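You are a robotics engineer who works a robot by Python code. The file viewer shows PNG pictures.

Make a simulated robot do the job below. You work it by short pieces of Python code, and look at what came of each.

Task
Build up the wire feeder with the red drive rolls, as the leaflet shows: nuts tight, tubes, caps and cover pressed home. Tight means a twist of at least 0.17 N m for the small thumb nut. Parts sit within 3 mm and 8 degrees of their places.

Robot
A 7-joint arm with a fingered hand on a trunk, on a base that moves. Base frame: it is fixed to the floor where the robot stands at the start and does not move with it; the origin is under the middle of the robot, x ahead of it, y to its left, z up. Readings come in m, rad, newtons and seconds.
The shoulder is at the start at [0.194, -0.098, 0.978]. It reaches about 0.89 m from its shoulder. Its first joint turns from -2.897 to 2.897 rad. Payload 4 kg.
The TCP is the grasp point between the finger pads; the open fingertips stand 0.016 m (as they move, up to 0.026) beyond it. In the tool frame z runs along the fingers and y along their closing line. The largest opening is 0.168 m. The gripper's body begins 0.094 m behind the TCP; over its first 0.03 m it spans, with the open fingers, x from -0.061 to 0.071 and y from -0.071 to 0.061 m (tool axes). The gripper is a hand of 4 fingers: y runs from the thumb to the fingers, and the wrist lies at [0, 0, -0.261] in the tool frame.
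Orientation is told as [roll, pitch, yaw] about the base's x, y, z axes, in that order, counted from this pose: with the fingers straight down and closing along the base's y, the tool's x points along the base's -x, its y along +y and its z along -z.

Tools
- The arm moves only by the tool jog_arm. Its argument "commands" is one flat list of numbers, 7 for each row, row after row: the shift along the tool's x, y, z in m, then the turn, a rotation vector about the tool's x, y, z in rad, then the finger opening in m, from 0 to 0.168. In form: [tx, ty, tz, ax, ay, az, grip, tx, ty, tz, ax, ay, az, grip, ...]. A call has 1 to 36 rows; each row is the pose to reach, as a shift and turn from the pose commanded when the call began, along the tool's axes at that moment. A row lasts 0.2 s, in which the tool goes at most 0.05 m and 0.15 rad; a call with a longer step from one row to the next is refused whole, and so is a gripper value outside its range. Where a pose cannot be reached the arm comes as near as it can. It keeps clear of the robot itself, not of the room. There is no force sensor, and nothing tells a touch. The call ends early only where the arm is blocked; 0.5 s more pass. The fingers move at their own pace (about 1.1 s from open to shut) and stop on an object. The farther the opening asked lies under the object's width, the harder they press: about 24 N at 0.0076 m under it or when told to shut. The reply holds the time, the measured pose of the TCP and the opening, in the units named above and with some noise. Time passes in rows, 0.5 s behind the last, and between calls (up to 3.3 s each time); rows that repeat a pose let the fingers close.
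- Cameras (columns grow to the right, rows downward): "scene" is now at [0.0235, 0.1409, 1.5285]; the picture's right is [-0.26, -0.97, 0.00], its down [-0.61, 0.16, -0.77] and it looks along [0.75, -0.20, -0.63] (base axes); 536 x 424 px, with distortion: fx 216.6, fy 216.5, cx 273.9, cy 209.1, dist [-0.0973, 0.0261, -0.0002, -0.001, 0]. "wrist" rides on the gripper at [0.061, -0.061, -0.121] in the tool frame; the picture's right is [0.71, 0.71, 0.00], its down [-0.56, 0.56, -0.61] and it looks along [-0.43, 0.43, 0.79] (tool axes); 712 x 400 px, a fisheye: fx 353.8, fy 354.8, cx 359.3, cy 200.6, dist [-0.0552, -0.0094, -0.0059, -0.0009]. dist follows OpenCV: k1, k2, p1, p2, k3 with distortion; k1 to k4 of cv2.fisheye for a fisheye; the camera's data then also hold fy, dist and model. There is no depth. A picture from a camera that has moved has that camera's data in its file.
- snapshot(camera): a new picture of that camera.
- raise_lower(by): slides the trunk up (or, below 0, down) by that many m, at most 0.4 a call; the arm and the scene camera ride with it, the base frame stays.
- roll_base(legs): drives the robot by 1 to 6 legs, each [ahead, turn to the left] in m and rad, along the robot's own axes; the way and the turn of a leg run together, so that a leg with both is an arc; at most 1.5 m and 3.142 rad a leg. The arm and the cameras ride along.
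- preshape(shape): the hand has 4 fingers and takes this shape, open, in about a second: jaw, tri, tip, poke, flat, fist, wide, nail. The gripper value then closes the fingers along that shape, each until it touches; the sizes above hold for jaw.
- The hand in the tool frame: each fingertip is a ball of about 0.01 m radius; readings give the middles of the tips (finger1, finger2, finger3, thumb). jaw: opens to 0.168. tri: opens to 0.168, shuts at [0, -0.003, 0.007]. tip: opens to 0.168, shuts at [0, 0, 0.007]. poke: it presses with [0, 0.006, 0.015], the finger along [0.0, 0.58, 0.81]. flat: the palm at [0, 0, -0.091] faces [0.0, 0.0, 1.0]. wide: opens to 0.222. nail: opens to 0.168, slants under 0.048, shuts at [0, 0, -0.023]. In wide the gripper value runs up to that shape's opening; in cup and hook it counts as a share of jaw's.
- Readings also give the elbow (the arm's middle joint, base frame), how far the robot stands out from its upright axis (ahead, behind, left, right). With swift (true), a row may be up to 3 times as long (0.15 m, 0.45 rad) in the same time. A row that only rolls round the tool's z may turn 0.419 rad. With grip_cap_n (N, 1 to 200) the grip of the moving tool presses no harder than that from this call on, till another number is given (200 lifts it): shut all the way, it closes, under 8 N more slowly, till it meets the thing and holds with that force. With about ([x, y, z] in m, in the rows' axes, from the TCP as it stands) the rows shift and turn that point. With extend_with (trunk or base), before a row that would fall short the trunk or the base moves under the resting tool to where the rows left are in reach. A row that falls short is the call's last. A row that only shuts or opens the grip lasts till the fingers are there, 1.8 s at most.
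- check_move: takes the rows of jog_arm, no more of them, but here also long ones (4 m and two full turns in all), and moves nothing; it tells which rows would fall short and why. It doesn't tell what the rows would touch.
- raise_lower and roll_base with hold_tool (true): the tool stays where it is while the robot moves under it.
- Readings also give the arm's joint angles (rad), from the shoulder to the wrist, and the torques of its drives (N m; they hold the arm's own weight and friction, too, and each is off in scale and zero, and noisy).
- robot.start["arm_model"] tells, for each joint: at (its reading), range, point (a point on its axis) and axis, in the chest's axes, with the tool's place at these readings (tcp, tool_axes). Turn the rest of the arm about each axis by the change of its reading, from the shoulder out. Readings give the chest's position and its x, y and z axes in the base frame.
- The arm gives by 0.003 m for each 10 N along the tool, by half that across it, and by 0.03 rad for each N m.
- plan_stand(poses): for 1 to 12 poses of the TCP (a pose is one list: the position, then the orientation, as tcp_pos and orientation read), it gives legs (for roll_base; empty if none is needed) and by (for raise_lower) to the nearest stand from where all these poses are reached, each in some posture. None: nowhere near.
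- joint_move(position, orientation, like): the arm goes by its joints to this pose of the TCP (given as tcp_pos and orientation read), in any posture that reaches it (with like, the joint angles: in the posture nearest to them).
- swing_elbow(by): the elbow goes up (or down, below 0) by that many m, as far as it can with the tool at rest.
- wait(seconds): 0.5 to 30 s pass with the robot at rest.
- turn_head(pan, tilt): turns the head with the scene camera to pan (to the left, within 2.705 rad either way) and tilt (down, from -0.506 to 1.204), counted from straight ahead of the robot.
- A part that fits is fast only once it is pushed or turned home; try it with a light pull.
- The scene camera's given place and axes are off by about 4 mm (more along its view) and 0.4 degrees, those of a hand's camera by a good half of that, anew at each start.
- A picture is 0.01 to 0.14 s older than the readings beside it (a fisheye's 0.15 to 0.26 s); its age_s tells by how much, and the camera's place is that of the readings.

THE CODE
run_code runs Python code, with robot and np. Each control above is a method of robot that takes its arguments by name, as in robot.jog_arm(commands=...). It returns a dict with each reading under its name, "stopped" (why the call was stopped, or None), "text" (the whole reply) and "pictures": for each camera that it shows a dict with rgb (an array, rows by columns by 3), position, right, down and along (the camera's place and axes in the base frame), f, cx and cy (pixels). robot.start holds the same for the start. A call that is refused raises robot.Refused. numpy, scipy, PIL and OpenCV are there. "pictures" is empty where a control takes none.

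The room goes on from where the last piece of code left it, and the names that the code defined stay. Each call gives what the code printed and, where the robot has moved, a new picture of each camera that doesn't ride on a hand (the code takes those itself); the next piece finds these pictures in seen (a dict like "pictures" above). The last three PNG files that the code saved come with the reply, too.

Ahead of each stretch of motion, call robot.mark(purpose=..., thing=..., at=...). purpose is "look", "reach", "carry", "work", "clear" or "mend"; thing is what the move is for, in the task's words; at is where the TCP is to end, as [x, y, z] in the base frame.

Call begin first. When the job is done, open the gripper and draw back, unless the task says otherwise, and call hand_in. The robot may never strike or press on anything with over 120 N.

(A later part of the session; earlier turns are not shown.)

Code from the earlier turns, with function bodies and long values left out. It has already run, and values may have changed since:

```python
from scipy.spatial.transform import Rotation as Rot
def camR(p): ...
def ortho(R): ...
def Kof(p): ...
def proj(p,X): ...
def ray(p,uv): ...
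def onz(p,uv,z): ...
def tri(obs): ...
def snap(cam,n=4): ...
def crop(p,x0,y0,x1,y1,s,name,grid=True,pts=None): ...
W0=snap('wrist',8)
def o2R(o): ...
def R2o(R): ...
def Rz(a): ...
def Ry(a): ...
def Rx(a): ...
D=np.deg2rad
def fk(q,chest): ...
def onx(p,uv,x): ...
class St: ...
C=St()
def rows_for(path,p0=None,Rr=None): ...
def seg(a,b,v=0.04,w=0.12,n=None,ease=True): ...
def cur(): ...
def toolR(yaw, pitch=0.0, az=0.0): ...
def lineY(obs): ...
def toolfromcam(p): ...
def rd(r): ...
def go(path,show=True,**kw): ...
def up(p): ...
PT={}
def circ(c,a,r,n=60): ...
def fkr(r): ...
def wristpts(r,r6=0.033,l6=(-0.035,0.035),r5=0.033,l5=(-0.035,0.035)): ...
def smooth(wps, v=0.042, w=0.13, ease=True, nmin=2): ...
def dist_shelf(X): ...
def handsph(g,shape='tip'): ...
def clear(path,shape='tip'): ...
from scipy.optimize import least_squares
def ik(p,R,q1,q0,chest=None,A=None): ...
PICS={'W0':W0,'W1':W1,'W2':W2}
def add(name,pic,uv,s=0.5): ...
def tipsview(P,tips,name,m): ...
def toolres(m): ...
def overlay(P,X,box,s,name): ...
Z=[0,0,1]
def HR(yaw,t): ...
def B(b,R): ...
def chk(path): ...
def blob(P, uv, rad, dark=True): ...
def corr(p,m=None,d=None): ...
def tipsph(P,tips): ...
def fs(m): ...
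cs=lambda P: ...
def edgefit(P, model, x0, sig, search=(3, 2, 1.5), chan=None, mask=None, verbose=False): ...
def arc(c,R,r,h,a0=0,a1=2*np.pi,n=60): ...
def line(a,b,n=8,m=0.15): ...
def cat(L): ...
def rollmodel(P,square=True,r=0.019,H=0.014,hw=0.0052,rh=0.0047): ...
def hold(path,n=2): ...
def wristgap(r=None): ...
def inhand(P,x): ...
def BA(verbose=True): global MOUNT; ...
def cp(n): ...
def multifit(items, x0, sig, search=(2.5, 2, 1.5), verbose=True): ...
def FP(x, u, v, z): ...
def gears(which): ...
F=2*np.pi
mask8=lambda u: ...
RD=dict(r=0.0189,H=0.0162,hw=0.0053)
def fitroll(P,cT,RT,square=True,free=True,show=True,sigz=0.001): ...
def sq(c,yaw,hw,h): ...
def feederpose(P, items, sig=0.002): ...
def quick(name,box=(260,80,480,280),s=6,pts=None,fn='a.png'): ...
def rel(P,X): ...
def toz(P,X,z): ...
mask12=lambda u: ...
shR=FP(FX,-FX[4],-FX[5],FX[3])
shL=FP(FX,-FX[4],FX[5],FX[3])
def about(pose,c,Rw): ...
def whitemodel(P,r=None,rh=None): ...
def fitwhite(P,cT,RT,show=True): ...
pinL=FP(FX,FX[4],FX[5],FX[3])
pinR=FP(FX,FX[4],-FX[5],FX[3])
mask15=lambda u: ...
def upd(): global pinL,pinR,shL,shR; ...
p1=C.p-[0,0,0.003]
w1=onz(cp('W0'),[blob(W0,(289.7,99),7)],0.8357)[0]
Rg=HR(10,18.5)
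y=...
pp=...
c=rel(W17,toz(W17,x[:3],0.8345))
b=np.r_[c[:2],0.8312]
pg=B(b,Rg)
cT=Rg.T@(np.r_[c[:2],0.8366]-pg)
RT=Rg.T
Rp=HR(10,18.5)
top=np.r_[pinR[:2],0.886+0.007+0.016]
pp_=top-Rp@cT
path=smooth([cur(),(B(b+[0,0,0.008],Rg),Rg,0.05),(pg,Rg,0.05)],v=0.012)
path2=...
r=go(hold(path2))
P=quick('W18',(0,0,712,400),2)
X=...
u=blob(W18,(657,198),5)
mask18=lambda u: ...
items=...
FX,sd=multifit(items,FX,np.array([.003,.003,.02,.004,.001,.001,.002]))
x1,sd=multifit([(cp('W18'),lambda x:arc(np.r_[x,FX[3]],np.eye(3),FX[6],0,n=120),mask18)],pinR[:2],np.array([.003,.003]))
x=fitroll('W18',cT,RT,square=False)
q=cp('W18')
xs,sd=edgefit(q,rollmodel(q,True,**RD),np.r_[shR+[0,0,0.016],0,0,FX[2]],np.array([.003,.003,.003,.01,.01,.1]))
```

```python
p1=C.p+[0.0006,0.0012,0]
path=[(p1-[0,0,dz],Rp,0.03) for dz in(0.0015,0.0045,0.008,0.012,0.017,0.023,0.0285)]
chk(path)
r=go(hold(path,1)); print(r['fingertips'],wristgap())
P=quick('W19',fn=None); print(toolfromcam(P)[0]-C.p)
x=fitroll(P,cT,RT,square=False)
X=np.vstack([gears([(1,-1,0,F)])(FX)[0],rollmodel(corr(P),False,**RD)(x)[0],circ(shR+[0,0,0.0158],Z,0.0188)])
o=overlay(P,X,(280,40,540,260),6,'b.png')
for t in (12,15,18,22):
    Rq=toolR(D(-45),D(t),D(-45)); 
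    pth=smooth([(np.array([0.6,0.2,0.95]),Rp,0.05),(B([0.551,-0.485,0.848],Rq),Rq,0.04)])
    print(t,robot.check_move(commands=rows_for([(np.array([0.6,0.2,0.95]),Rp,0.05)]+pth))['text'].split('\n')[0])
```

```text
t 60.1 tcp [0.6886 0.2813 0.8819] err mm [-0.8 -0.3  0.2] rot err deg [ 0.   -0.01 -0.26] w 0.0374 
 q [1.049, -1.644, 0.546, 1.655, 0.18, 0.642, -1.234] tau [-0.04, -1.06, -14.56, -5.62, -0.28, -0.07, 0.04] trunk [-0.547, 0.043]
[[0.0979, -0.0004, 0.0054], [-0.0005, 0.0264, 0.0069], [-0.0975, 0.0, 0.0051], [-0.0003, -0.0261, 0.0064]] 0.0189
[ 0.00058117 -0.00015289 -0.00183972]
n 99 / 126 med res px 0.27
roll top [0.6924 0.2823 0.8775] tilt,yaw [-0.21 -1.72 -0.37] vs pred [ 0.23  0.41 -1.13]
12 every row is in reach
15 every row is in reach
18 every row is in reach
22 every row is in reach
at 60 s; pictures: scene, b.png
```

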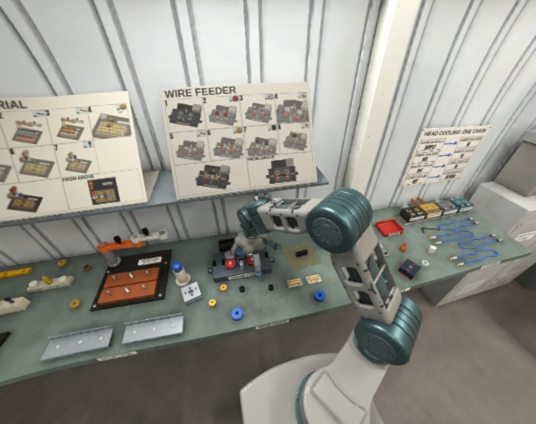

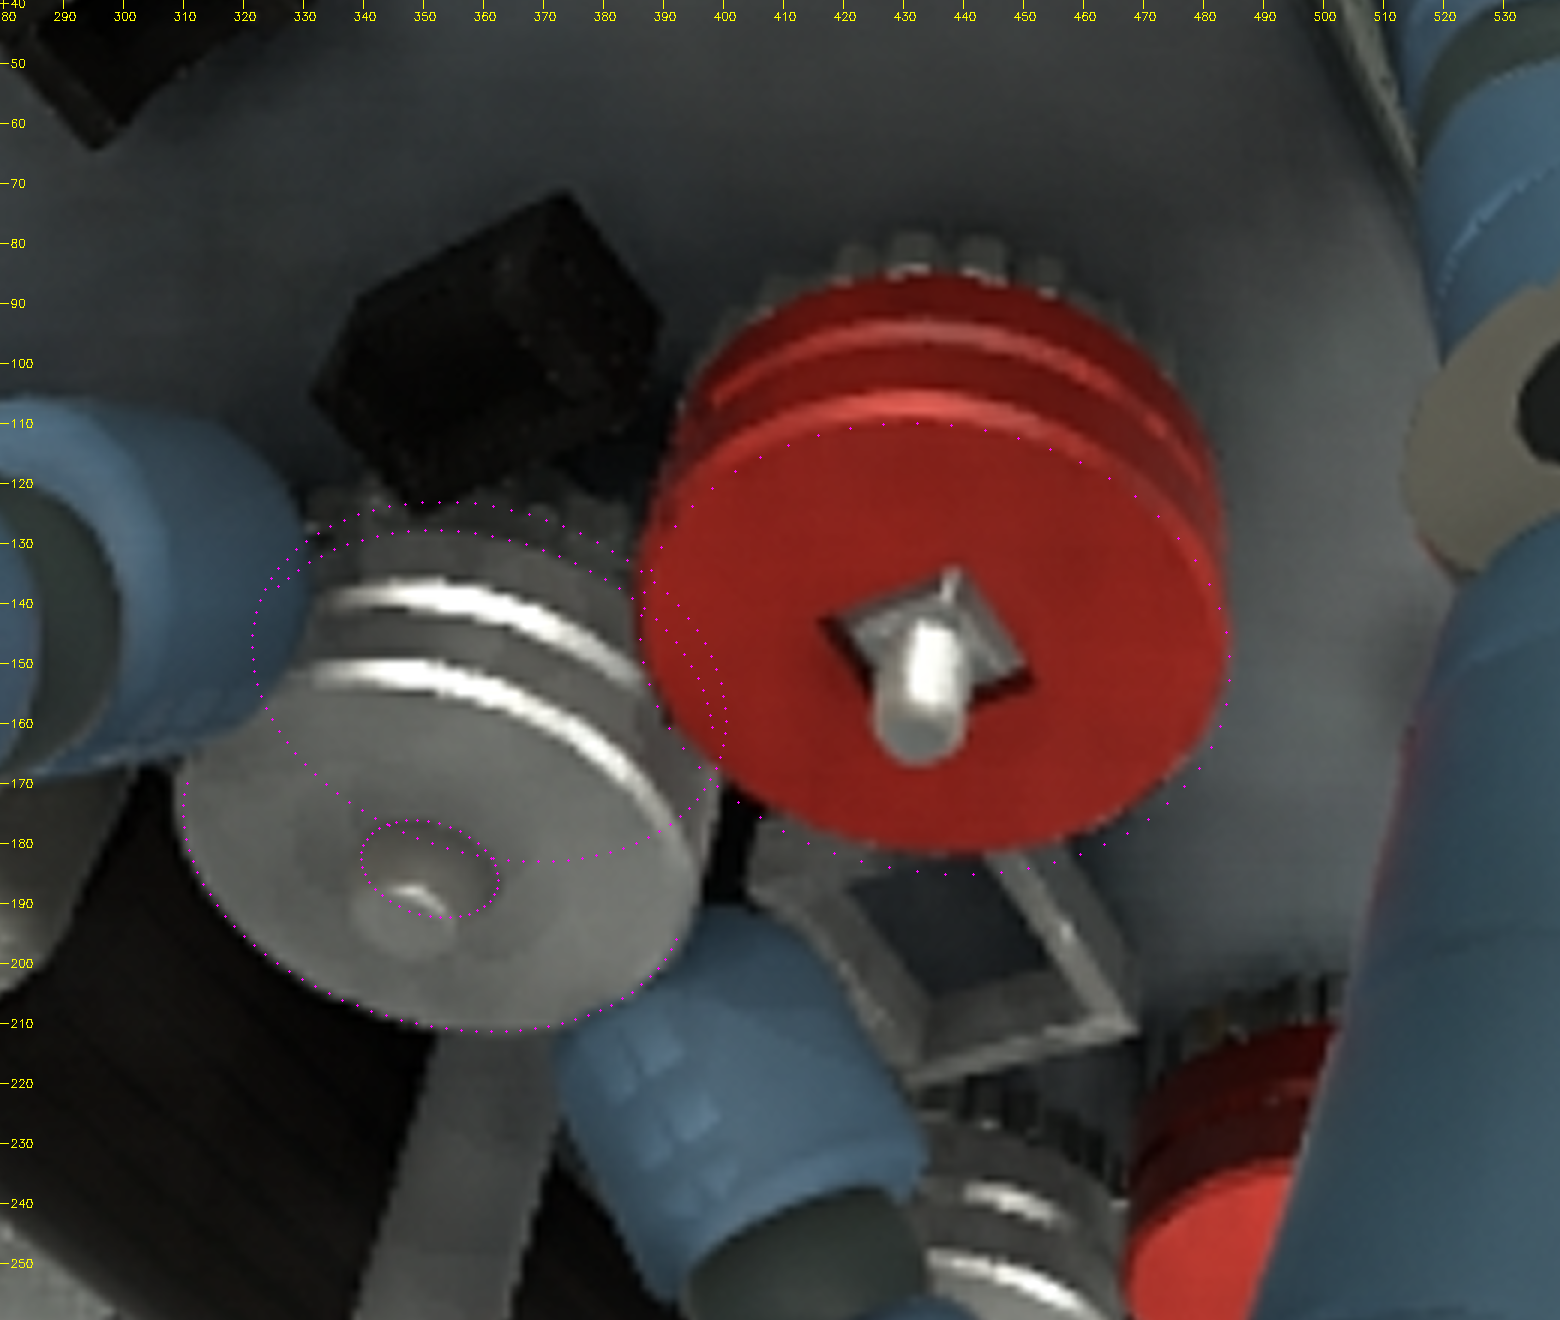

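```python
p1=C.p-[0,0,0.001]
r=go([(p1,Rp,0.03)]+[(p1,Rp,0.047)],show=False)
robot.mark(purpose='clear',thing='second pressure roll',at=list(p1+[0,0,0.05]))
Rg=HR(-45,13.5); b=np.array([0.551,-0.485,0.849])
path=[cur()]+smooth([cur(),(p1+[-0.004,-0.0007,0.022],Rp,0.047),(p1+[-0.025,-0.012,0.056],Rp,0.047),(np.array([0.60,0.10,0.955]),HR(-5,16),0.045),(np.array([0.56,-0.38,0.95]),HR(-40,14),0.042),(B(b+[0,0,0.05],Rg),Rg,0.042)],v=0.046)
path=hold(path); print(len(path),clear(path).min()); chk(path)
robot.mark(purpose='reach',thing='centre guide',at=list(B(b,Rg)))
r=go(path); print(r['fingertips'])
P=quick('W20',(0,0,712,400),2); print(toolfromcam(P)[0]-C.p)
crop(P,300,50,420,170,9,'b.png')
S7=snap('scene',3); crop(S7,195,225,285,295,10,'c.png')
```

```text
23 0.018
t 66.3 tcp [ 0.5483 -0.4856  0.9027] err mm [-1.5 -1.8 -3.1] rot err deg [ 0.14 -0.09 -0.05] w 0.0412 
 q [1.344, -0.271, 1.068, 0.63, -0.166, 1.211, -1.651] tau [0.93, -0.11, -19.12, -6.83, 0.11, -0.32, 0.02] trunk [-0.547, 0.043]
[[0.1235, 0.0003, -0.0133], [0.0001, 0.0313, 0.0069], [-0.124, -0.0005, -0.0129], [-0.0003, -0.0307, 0.0073]]
[-0.0022072  -0.00062218 -0.00378999]
at 66 s; pictures: scene, a.png, b.png, c.png
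```

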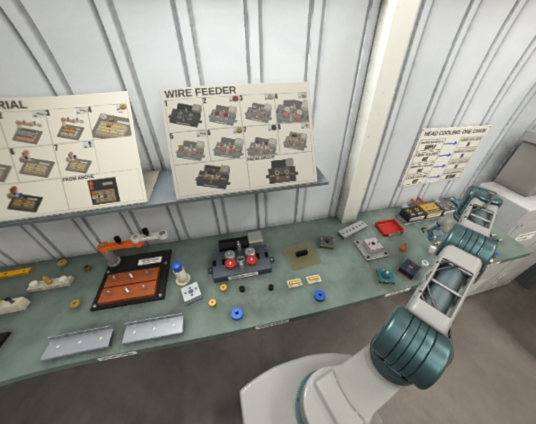

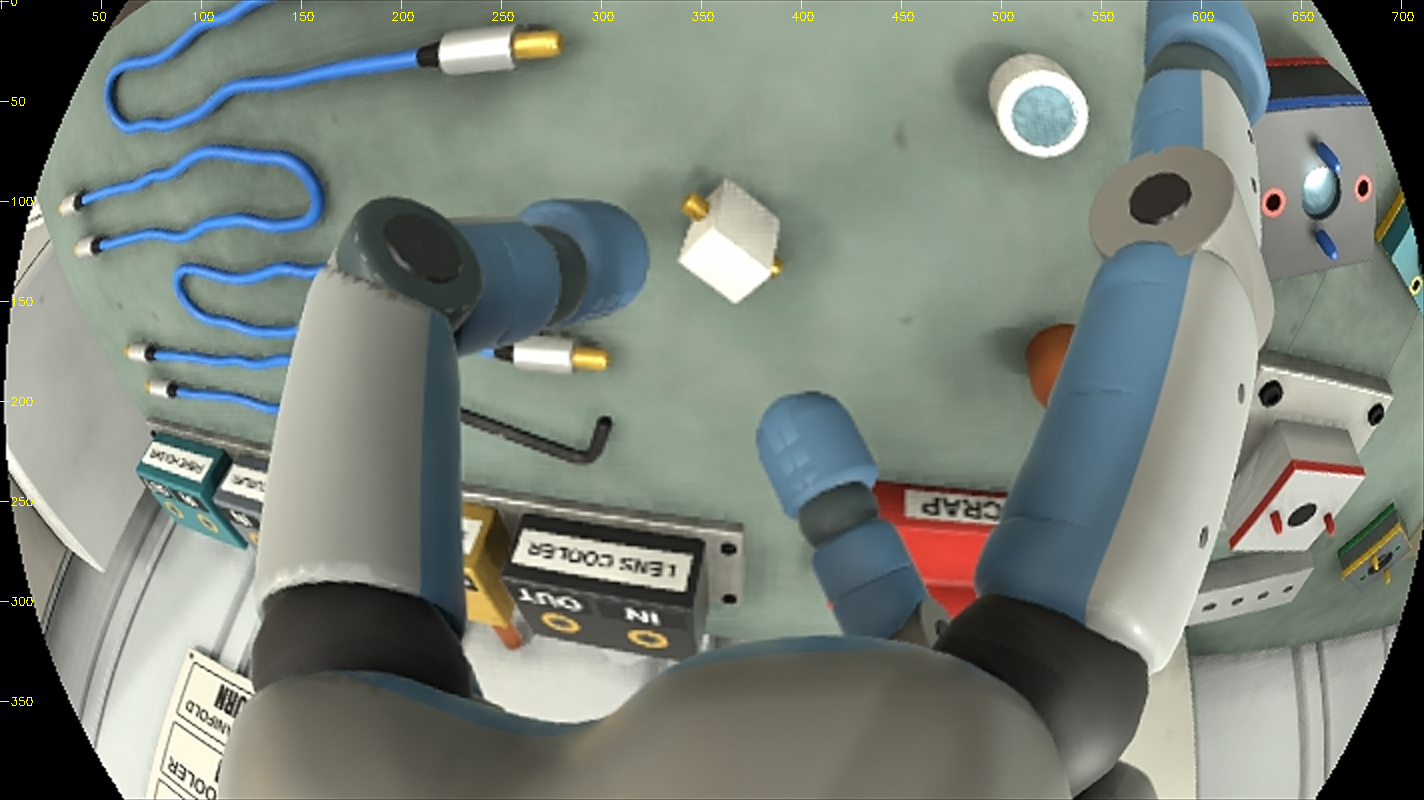

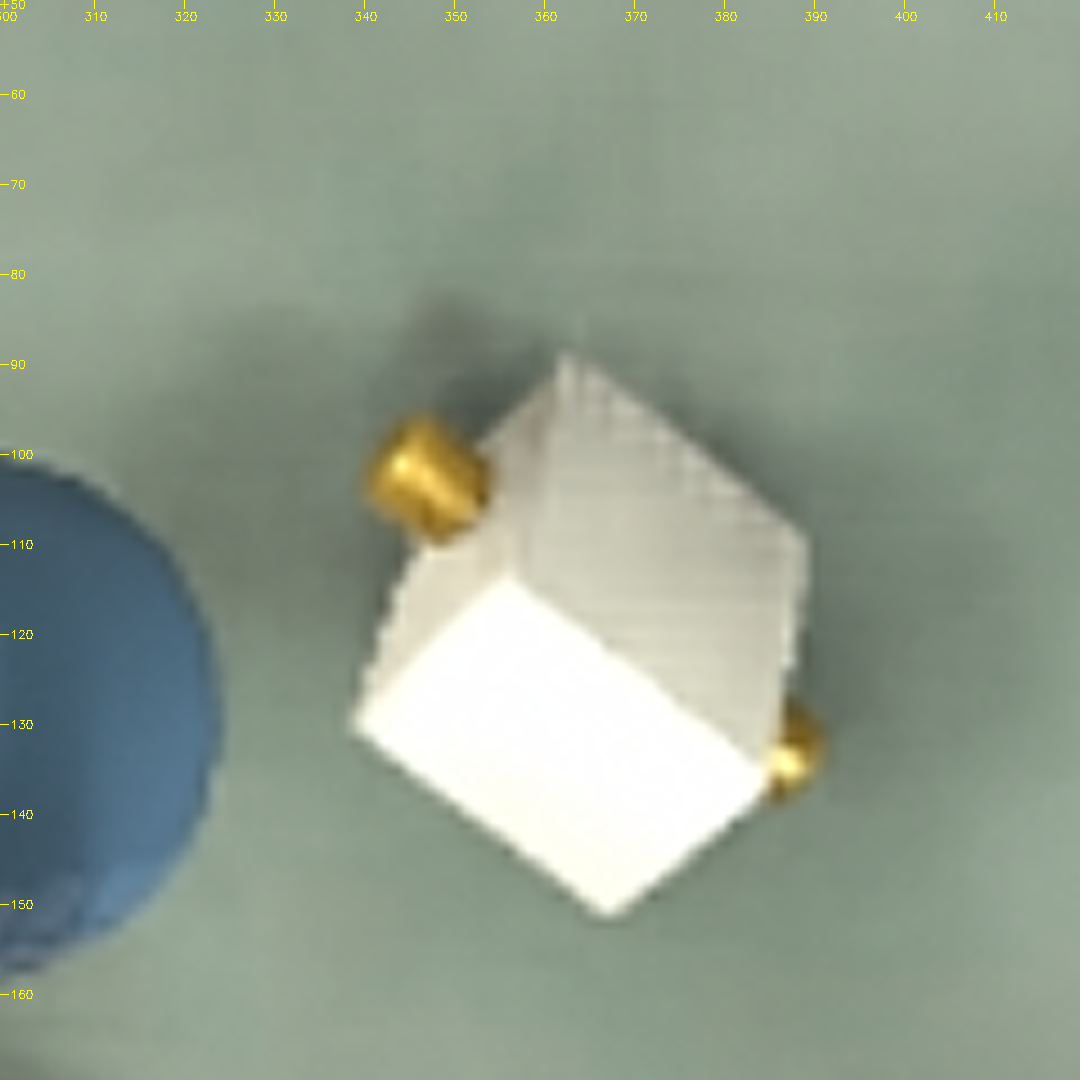

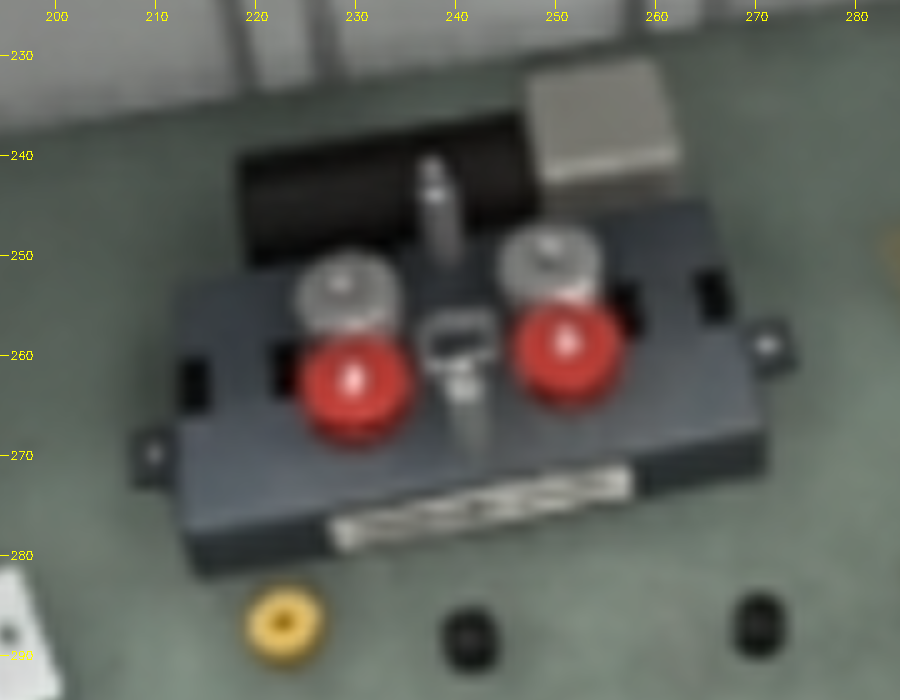

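```python
def boxc(c,R,a,b,h):  # c: middle of the bottom; a: short half (x), b: long half (y)
    return {(sx,sy,sz):c+R@np.array([sx*a,sy*b,sz*h]) for sx in(-1,1) for sy in(-1,1) for sz in(0,1)}
cor={(-1,-1,1):(355.5,113.3),(-1,1,1):(386.3,135.5),(1,1,1):(367,152),(1,-1,1):(338.2,130),(-1,-1,0):(362.3,88),(-1,1,0):(389.7,109.3)}
q=corr(W20)
def f(x):
    k=boxc(np.r_[x[:2],0.8197],Rz(x[2]),*x[3:6]); return np.concatenate([proj(q,k[i])[0]-cor[i] for i in cor])
s=least_squares(f,[0.55,-0.485,D(-45),0.008,0.011,0.03],x_scale=0.001); gx=s.x; print(gx.round(4),np.rad2deg(gx[2]),s.fun.round(1))
print('nozzle',onz(q,[(343.5,99.5)],0.8197+0.0145))
q=cp('W15'); k=onz(q,[(316,30.3),(357.3,55.3),(338.5,80.5),(297.3,55)],PT['sock1'][2]); print(k.round(4),[np.linalg.norm(k[(i+1)%4]-k[i]).round(4) for i in range(4)],k.mean(0))
q=cp('W18'); k=onz(q,[(419.5,155.8),(465,176),(439,185.3)],PT['sock1'][2]); print(k.round(4))
print('ring',onz(corr(W20),[(521,58)],0.835),'cone',onz(corr(W20),[(527,182)],0.83),'block',onz(corr(W20),[(660,95),(633,55)],0.84),'plug',onz(corr(W20),[(280,22),(303,179)],0.826))
print([ (k,PT[k].round(4)) for k in('sock1','sock2','sock3','sock4')])
```

```text
[ 0.5599 -0.4896 -0.6713  0.0082  0.0109  0.028 ] -38.461940394838045 [-0.4 -0.4 -0.7  0.2  0.3 -0.5 -0.5  0.3  0.8  0.3  0.6  0. ]
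nozzle [[ 0.54689729 -0.50219014  0.8342    ]]
[[0.6619 0.3096 0.8634]
 [0.6609 0.3319 0.8634]
 [0.6787 0.3326 0.8634]
 [0.6794 0.3087 0.8634]] [np.float64(0.0223), np.float64(0.0178), np.float64(0.0239), np.float64(0.0174)] [0.67023245 0.32070626 0.86343203]
[[0.6782 0.3085 0.8634]
 [0.6614 0.3318 0.8634]
 [0.6788 0.3332 0.8634]]
ring [[ 0.50640384 -0.40728371  0.835     ]] cone [[ 0.59692488 -0.37645692  0.83      ]] block [[ 0.49841089 -0.30616885  0.84      ]
 [ 0.48134992 -0.33965907  0.84      ]] plug [[ 0.5008841  -0.53883478  0.826     ]
 [ 0.62370758 -0.53784826  0.826     ]]
[('sock1', array([0.6588, 0.3064, 0.8634])), ('sock2', array([0.6586, 0.3347, 0.8634])), ('sock3', array([0.6816, 0.3352, 0.8635])), ('sock4', array([0.6818, 0.3063, 0.8634]))]
at 66 s; pictures: none, as the robot has not moved
```

```python
gc=np.r_[gx[:2],0.8197]; gR=Rz(gx[2])
def nz(x):
    return np.r_[proj(q,gc+gR@np.array([0,-x[0],x[1]]))[0]-(343.3,99.5),proj(q,gc+gR@np.array([0,x[0],x[1]]))[0]-(387.5,134)]
q=corr(W20); s=least_squares(nz,[0.018,0.013]); print(s.x,s.fun)
q=cp('W15'); o=q['position']; 
for uv,k in(((367.5,49.5),'sock2'),):
    d=ray(q,uv)[0]; t=((PT[k]-o)[:2]@d[:2])/(d[:2]@d[:2]); print('deck',o+t*d)
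off=toolfromcam(W20)[0]-W20['cmd'][0]
Rg=HR(np.rad2deg(gx[2]),13.5); b=gc+[0,0,0.0245]
pg=B(b,Rg)-0.8*off
path=hold(smooth([cur(),(pg+[0,0,0.02],Rg,0.037),(pg+[0,0,0.004],Rg,0.036)],v=0.02)); chk(path)
r=go(path); print(r['fingertips'])
P=quick('W21',fn=None); pp,RR=toolfromcam(P); print(pp-C.p,'ball',pp+0.007*RR[:,2]-gc)
def boxedges(c,R,a=0.0081,b=0.011,h=0.028,cam=None):
    k=boxc(c,R,a,b,h); v=R.T@(cam-c); sx=1 if v[0]>0 else -1; sy=1 if v[1]>0 else -1
    E=[((-1,-1,1),(-1,1,1)),((1,-1,1),(1,1,1)),((-1,-1,1),(1,-1,1)),((-1,1,1),(1,1,1)),((sx,-1,0),(sx,1,0)),((-1,sy,0),(1,sy,0)),((sx,-sy,0),(sx,-sy,1)),((-sx,sy,0),(-sx,sy,1))]
    return cat([line(k[i],k[j],12,0.1) for i,j in E])
X=np.vstack([boxedges(gc,gR,cam=P['position'])[0],tipsph(P,[r['fingertips'][1],r['fingertips'][3]])])
o=overlay(P,X,(270,90,450,270),6,'b.png')
```

```text
[0.01744332 0.01154919] [-0.44099522  0.42165526  0.23543158 -0.49778888]
deck [0.6586822  0.33446088 0.85705508]
t 67.8 tcp [ 0.5622 -0.4876  0.8571] err mm [ 1.8  0.5 -0.9] rot err deg [ 0.22  0.09 -0.19] w 0.0374 
 q [1.325, -0.244, 1.213, 0.525, -0.216, 1.178, -1.721] tau [0.32, 0.32, -19.82, -6.74, 0.08, -0.23, 0.04] trunk [-0.547, 0.043]
[[0.1235, 0.0003, -0.0133], [-0.0003, 0.0271, 0.0066], [-0.1246, 0.0003, -0.0121], [0.0, -0.0275, 0.006]]
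[ 0.001636    0.00127171 -0.00185727] ball [0.00338037 0.00179002 0.0296677 ]
at 68 s; pictures: scene, b.png
```

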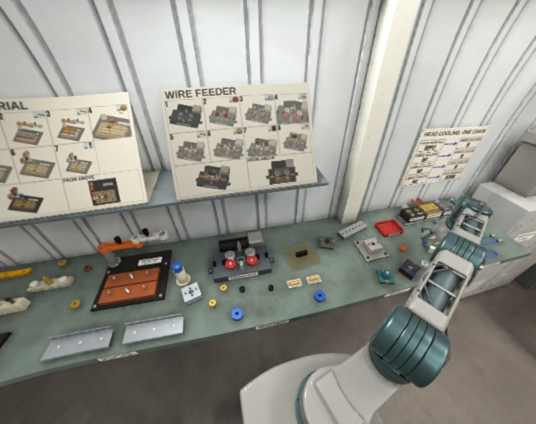

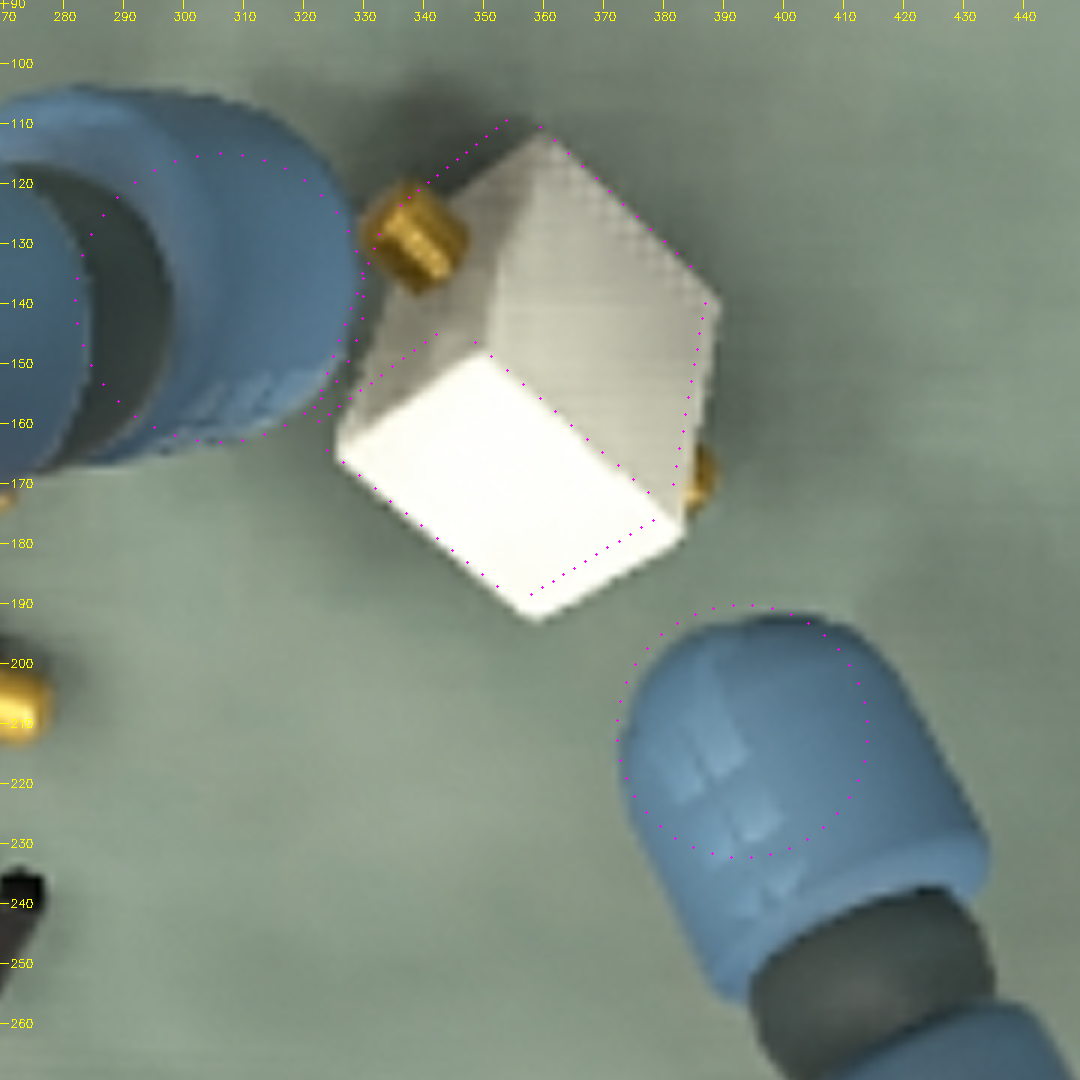

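```python
def fitguide(P,c,R,sig=(.003,.003,.003,.05,.05,.1),search=(5,3,2,1.5),mask=None):
    q=cp(P) if isinstance(P,str) else P
    m=lambda x: boxedges(x[:3],Rot.from_rotvec(x[3:]).as_matrix()@R,cam=q['position'])
    x,sd=edgefit(q,m,np.r_[c,0,0,0],np.array(sig),search=search,verbose=True,mask=mask)
    Rn=Rot.from_rotvec(x[3:]).as_matrix()@R
    print('guide bottom',x[:3].round(4),'rpy',Rot.from_matrix(Rn).as_euler('xyz',degrees=True).round(2),'sd',(sd[:3]*1000).round(2))
    return x[:3],Rn
c20,R20=fitguide(W20,gc,gR,sig=(.003,.003,.003,.002,.002,.1))
c21,R21=fitguide(W21,gc,gR,sig=(.003,.003,.003,.002,.002,.1))
pp,RR=toolfromcam(W21)
c21=toz(W21,c21+[0,0,0.02],(c21[2]+0.8197)/2+0.02)-[0,0,0.02]
ball=pp+0.007*RR[:,2]; dv=c21+[0,0,0.0232]-ball; print(dv)
Rg=HR(Rot.from_matrix(R21).as_euler('xyz',degrees=True)[2],13.5)
pg=C.p+dv
path=[(C.p+dv*[1,1,0.3],Rg,0.036),(pg,Rg,0.036),(pg,Rg,0.036)]
r=go(path); P=quick('W22',fn=None); pp,RR=toolfromcam(P)
c22,R22=fitguide(W22,c21,R21,sig=(.003,.003,.001,.002,.002,.1))
print('ball rel. to guide bottom (guide axes)',R22.T@(pp+0.007*RR[:,2]-c22))
o=overlay(P,np.vstack([boxedges(c22,R22,cam=P['position'])[0],tipsph(P,[r['fingertips'][1],r['fingertips'][3]])]),(270,90,450,270),6,'b.png')
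```

```text
n 92 / 96 med res px 0.13
guide bottom [ 0.5604 -0.4897  0.8192] rpy [ -0.14  -0.26 -39.44] sd [0.27 0.1  0.44]
n 92 / 96 med res px 0.19
guide bottom [ 0.5616 -0.4879  0.8196] rpy [ -0.69   0.23 -39.92] sd [0.2  0.07 0.25]
[-1.69924588e-03 -8.33202040e-05 -6.52817716e-03]
t 68.9 tcp [ 0.5593 -0.4867  0.85  ] err mm [ 0.6  1.5 -1.5] rot err deg [ 0.15 -0.    0.3 ] w 0.0374 
 q [1.342, -0.272, 1.208, 0.557, -0.19, 1.152, -1.723] tau [0.72, 0.02, -19.6, -6.86, 0.07, -0.31, 0.05] trunk [-0.547, 0.043]
n 91 / 96 med res px 0.19
guide bottom [ 0.5595 -0.4892  0.8203] rpy [ -0.97  -0.1  -40.13] sd [0.18 0.07 0.21]
ball rel. to guide bottom (guide axes) [0.00070342 0.00088203 0.02255429]
at 69 s; pictures: scene, b.png
```

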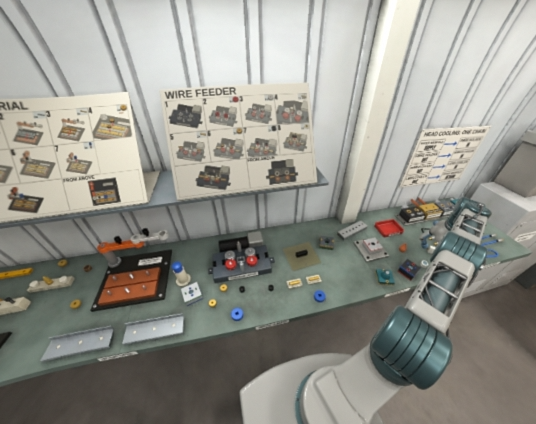

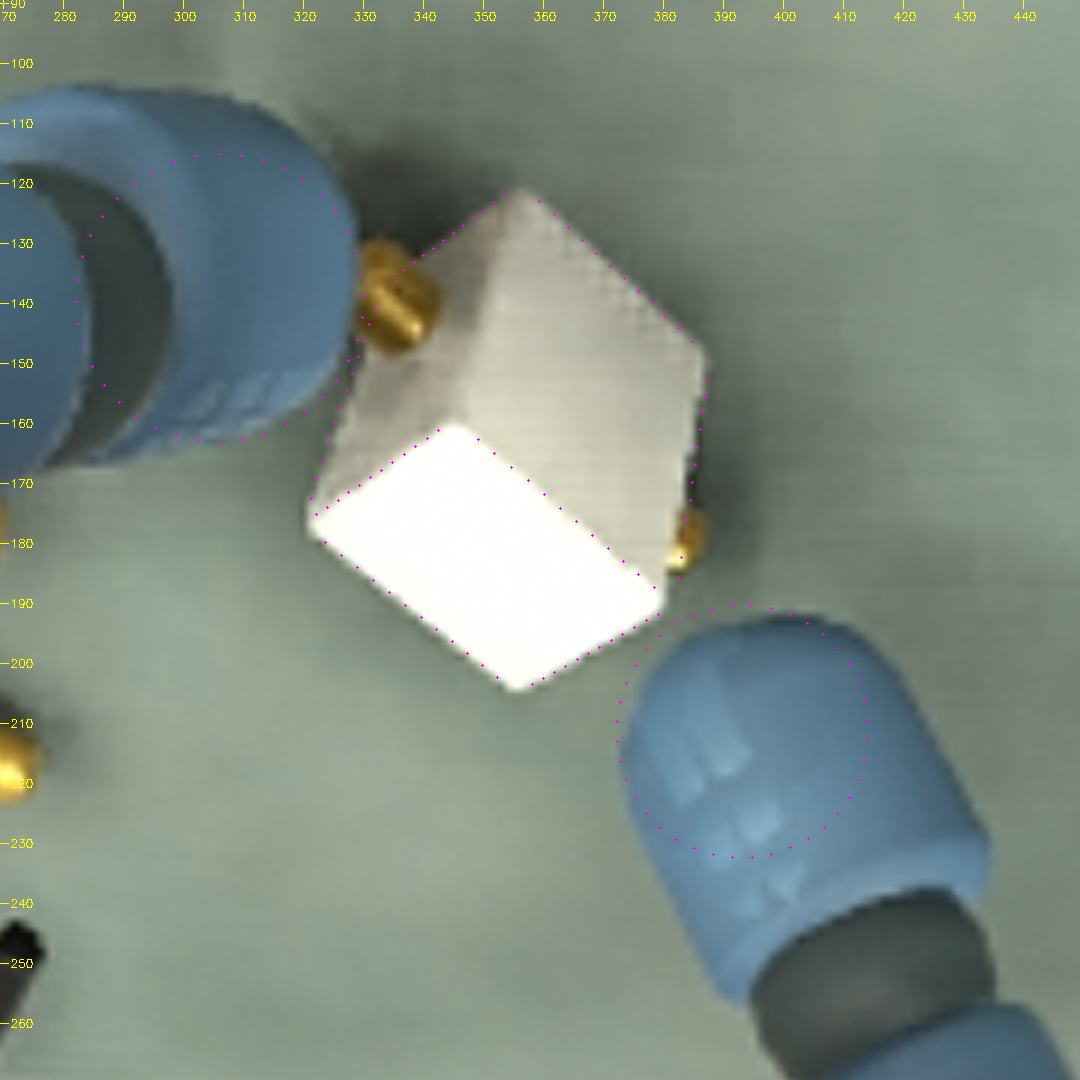

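```python
gT,gRT=RR.T@(c22-pp),RR.T@R22
pg=C.p.copy()
robot.mark(purpose='carry',thing='centre guide',at=[0.669,0.3206,0.888])
path=[(pg,Rg,0.014),(pg,Rg,0.014),(pg+[0,0,0.008],Rg,0.014),(pg+[0,0,0.025],Rg,0.014),(pg+[0,0.004,0.045],Rg,0.014)]
r=go(hold(path,1),grip_cap_n=9); print(r['fingertips'])
P=quick('W23',fn=None); pp,RR=toolfromcam(P)
c23,R23=fitguide(P,pp+RR@gT,RR@gRT,sig=(.002,.002,.002,.05,.05,.1))
print('ball rel. to guide bottom (guide axes)',R23.T@(pp+0.007*RR[:,2]-c23))
o=overlay(P,np.vstack([boxedges(c23,R23,cam=P['position'])[0]]),(270,90,450,270),6,'b.png')
```

```text
t 70.7 tcp [ 0.5585 -0.483   0.8977] err mm [-0.2  1.2  1.2] rot err deg [ 0.15 -0.    0.3 ] w 0.0203 
 q [1.309, -0.22, 1.136, 0.534, -0.253, 1.244, -1.674] tau [-0.12, 0.59, -19.11, -7.09, -0.06, -0.19, 0.1] trunk [-0.547, 0.043]
[[0.1091, 0.0003, -0.001], [0.0, 0.0197, 0.0067], [-0.1086, 0.0, -0.0014], [-0.0007, -0.0185, 0.0058]]
n 80 / 96 med res px 0.19
guide bottom [ 0.5588 -0.484   0.8664] rpy [ -1.36  -0.54 -41.82] sd [0.21 0.08 0.23]
ball rel. to guide bottom (guide axes) [ 0.00125488 -0.00109862  0.02328592]
at 71 s; pictures: scene, b.png
```

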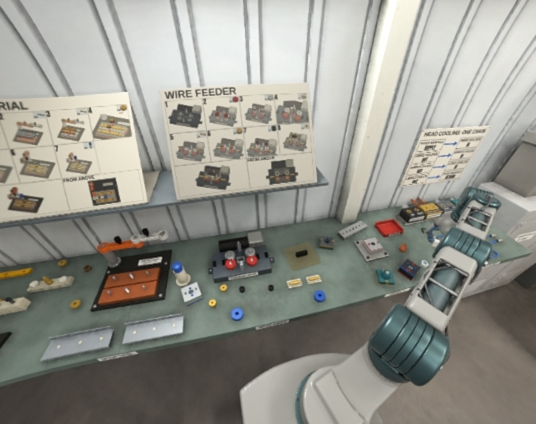

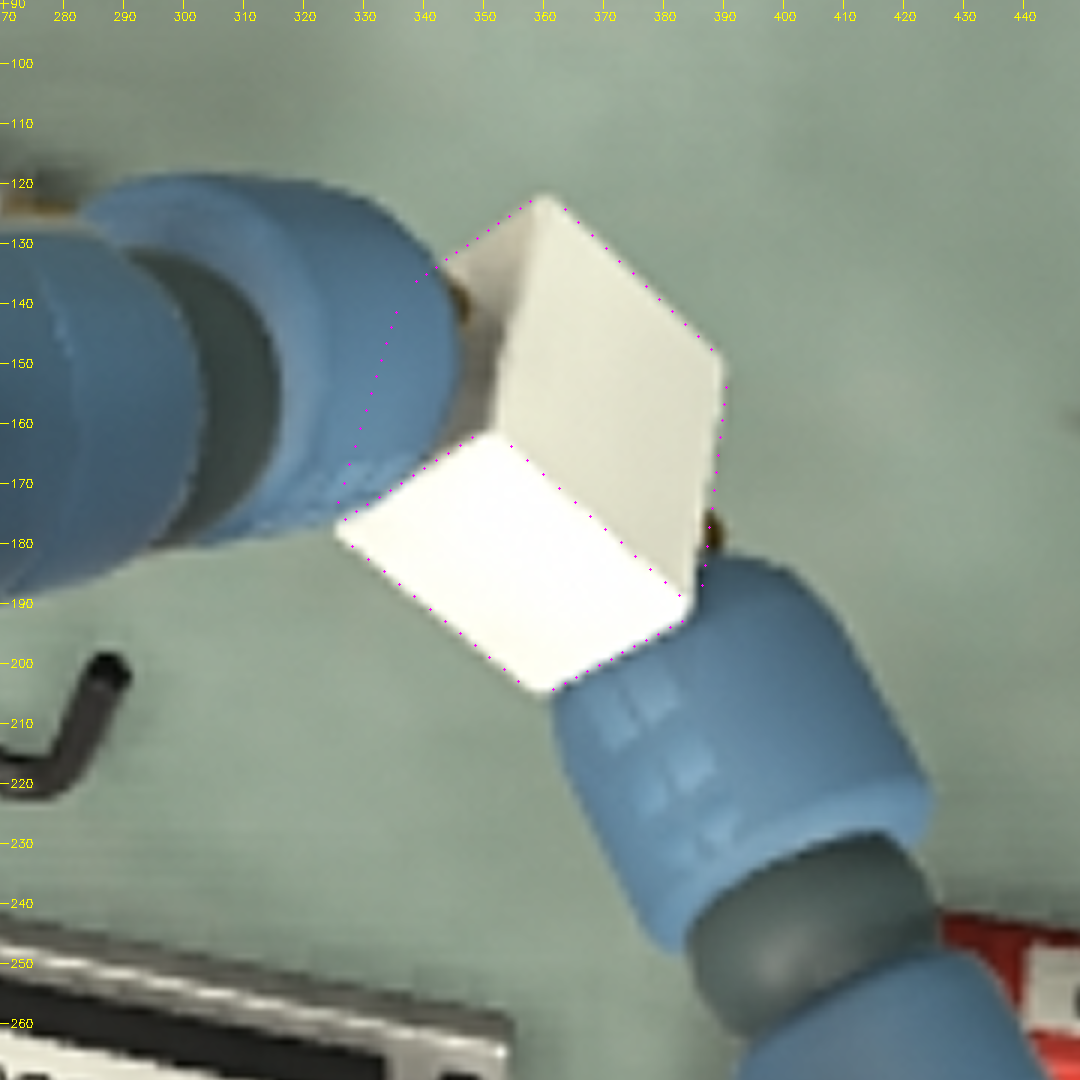

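```python
gT,gRT=RR.T@(c23-pp),RR.T@R23
sock=np.mean([PT[k] for k in('sock1','sock2','sock3','sock4')],0); print(sock,FX[:2])
Rp=HR(0.7+1.8,13.5)
pp_=np.r_[sock[:2],0.876]-Rp@gT
path=smooth([cur(),(np.array([0.57,-0.36,0.945]),HR(-35,13.5),0.014),(np.array([0.63,0.12,0.95]),HR(-3,13.5),0.014),(pp_+[-0.003,-0.015,0.027],Rp,0.014),(pp_+[0,0,0.012],Rp,0.014),(pp_,Rp,0.014)],v=0.042)
path=hold(path); chk(path); print(len(path),clear(path).min())
for p,R,g in path[-7:]: print((p+R@gT).round(4))
r=go(path); print(r['fingertips'],wristgap())
P=quick('W24',(0,0,712,400),2); pp,RR=toolfromcam(P); print(pp-C.p)
c24,R24=fitguide(P,pp+RR@gT,RR@gRT,sig=(.002,.002,.002,.05,.05,.1),search=(3,2,1.5))
def rolls(): return np.vstack([circ(c+[0,0,0.0158],Z,0.0188) for c in(shR,shL,pinR,pinL)])
X=np.vstack([boxedges(c24,R24,cam=P['position'])[0],rolls(),[PT[k] for k in('sock1','sock2','sock3','sock4','shaftR','shaftL','pinR','pinL','postF','postB')]])
o=overlay(P,X,(240,40,500,260),6,'b.png')
```

```text
[0.67021079 0.32064942 0.86343678] [0.67034519 0.3203033 ]
24 0.012
[0.6463 0.2048 0.9171]
[0.6544 0.244  0.9136]
[0.6626 0.2829 0.9079]
[0.6698 0.3185 0.8936]
[0.6702 0.3206 0.876 ]
[0.6702 0.3206 0.876 ]
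[0.6702 0.3206 0.876 ]
t 75.8 tcp [0.6693 0.3207 0.9068] err mm [-0.2  0.6  0.7] rot err deg [ 0.17 -0.07  0.06] w 0.0194 
 q [1.059, -1.749, 0.62, 1.428, 0.236, 0.892, -1.08] tau [0.82, 0.13, -15.77, -6.37, 0.23, -0.3, 0.06] trunk [-0.547, 0.043]
[[0.1063, -0.0002, 0.0005], [0.0, 0.0197, 0.0067], [-0.1059, 0.0006, -0.0003], [-0.0003, -0.0181, 0.0067]] 0.0112
[ 0.00054098  0.00161821 -0.00059965]
n 81 / 96 med res px 0.21
guide bottom [0.6714 0.3227 0.8752] rpy [-0.06 -0.6   1.24] sd [0.18 0.15 0.26]
at 76 s; pictures: scene, a.png, b.png
```

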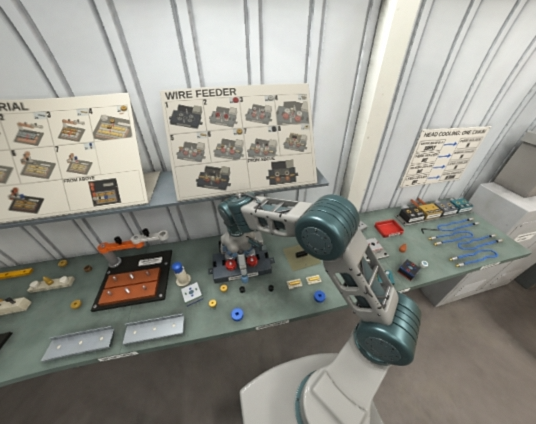

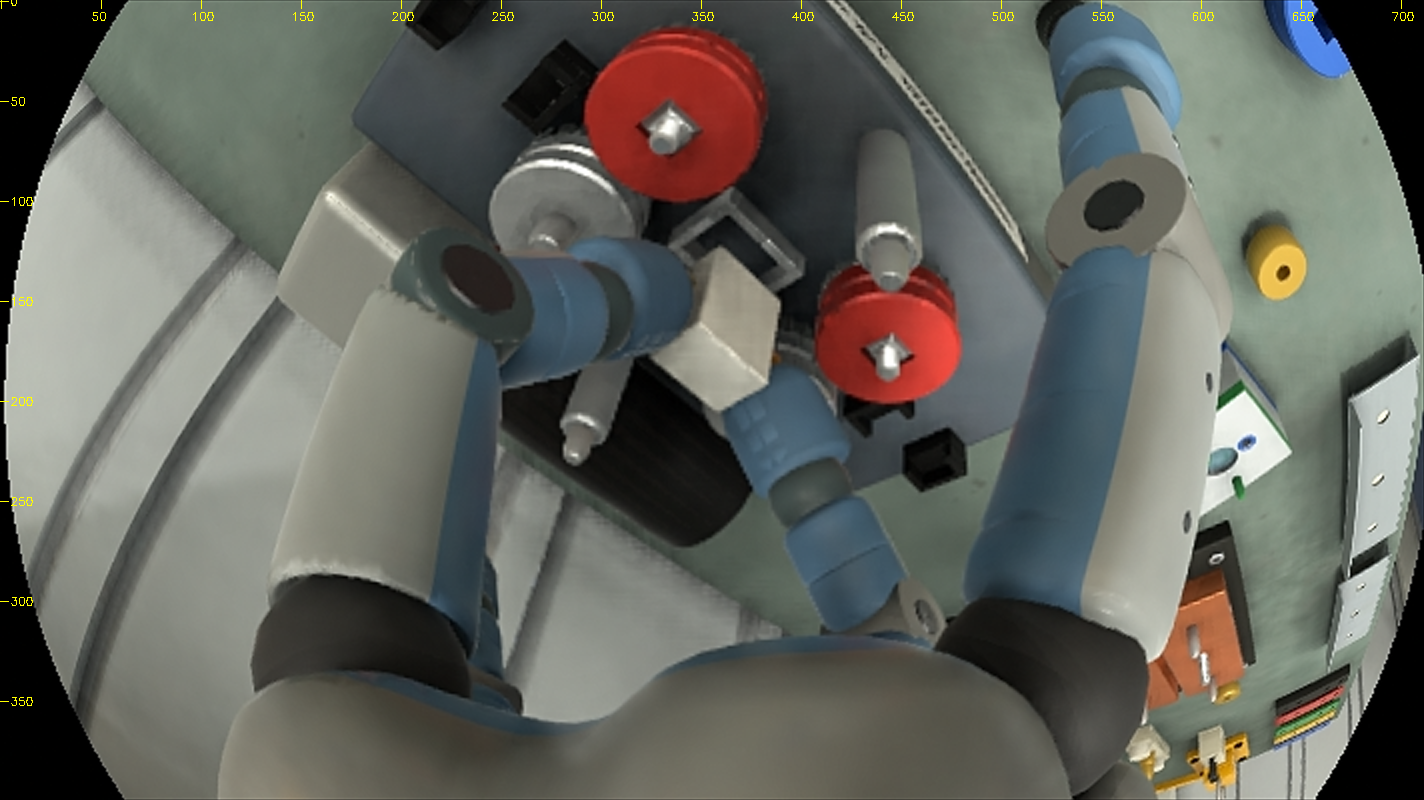

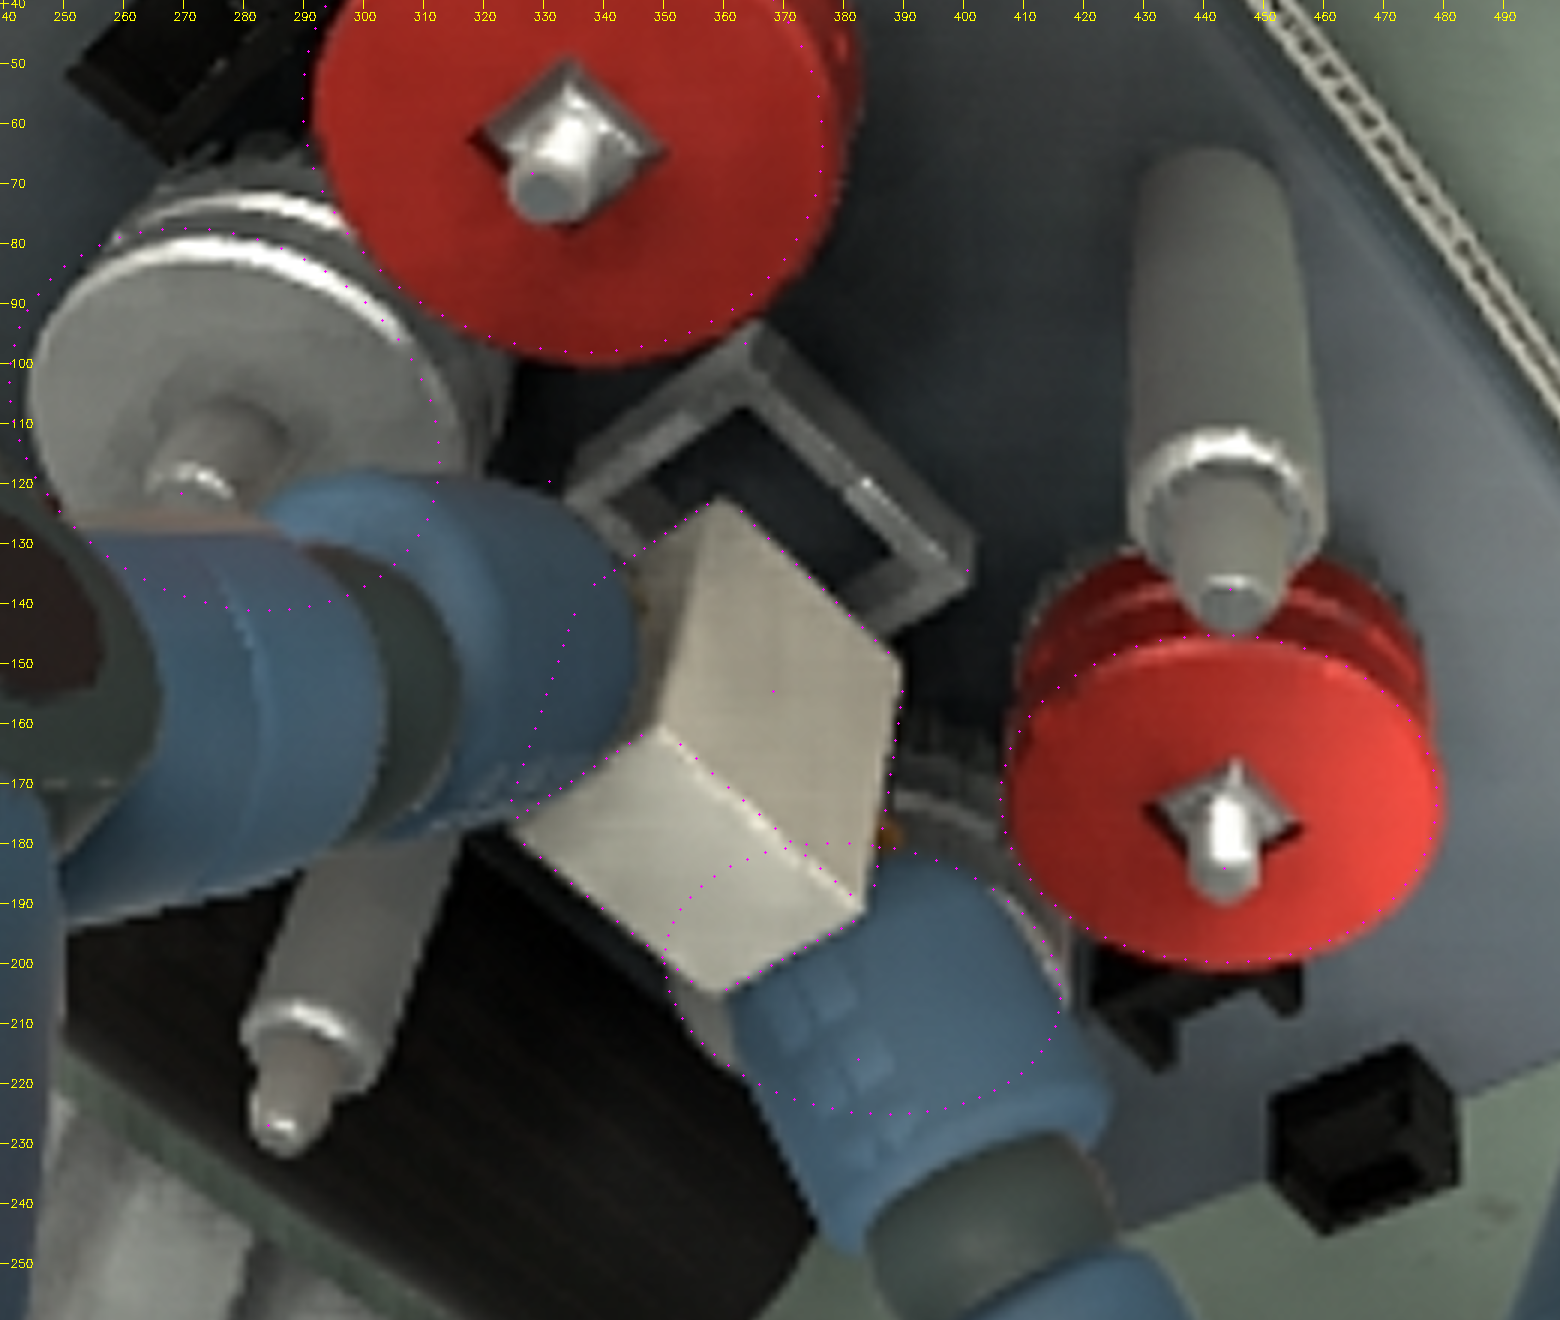

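```python
def reg(name,obs,ba=True):
    PICS[name]=globals()[name]
    for k,uv,s in obs: add(k,name,uv,s)
    import io,contextlib
    buf=io.StringIO()
    with contextlib.redirect_stdout(buf): BA(False)
    print('\n'.join(l for l in buf.getvalue().split('\n') if name in l or l.startswith('mount')))
reg('W24',[('shaftR',(330.5,71.3),.5),('shaftL',(443.3,186),.6),('postF',(444.5,141),.5),('postFsh',(443.8,125),.6),('postB',(286.3,229.3),.5),('postBsh',(292,213.5),.6),('sock1',(363.7,99.7),.8),('sock2',(401.5,136.3),.5),('sock4',(332.3,122.3),.5),('nut2',blob(W24,(641,135.7),6),.5)])
sock=np.mean([PT[k] for k in('sock1','sock2','sock3','sock4')],0); print(sock,(PT['postF']+PT['postB'])/2,(PT['shaftR']+PT['shaftL']+PT['pinR']+PT['pinL'])/4)
c24,R24=fitguide('W24',c24,R24,sig=(.002,.002,.002,.05,.05,.1),search=(3,2,1.5))
X=np.vstack([boxedges(c24,R24,cam=P['position'])[0],boxedges(np.r_[sock[:2],0.8635],Rz(FX[2]),0.0088,0.0118,0.0,cam=P['position'])[0][:48]])
o=crop(W24,300,80,420,210,10,'b.png',pts=proj(cp('W24'),X))
```

```text
mount [ 2.01 -0.09 -2.24  0.2   4.6  -5.03] sd [0.26 0.61 0.61 1.19 0.99 1.1 ] rms 0.74 [ 1.   1.5 -0.9  1.6  0.7 -0.9 -0.7 -0.8  0.3 -0.  -0.2 -0.3 -2.2]
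W24 [-0.47 -1.02  0.12 -0.12 -0.03 -0.3 ]
[0.67025727 0.3208233  0.86348898] [0.66982745 0.32056257 0.9095439 ] [0.67009338 0.32076751 0.88429211]
n 83 / 96 med res px 0.26
guide bottom [0.6709 0.3216 0.8753] rpy [-0.07 -0.53  1.31] sd [0.19 0.17 0.28]
code33:32: RuntimeWarning: invalid value encountered in divide
  s=np.linspace(m,1-m,n)[:,None]; return a+(b-a)*s, np.tile((b-a)/np.linalg.norm(b-a),(n,1))
at 76 s; pictures: b.png
```

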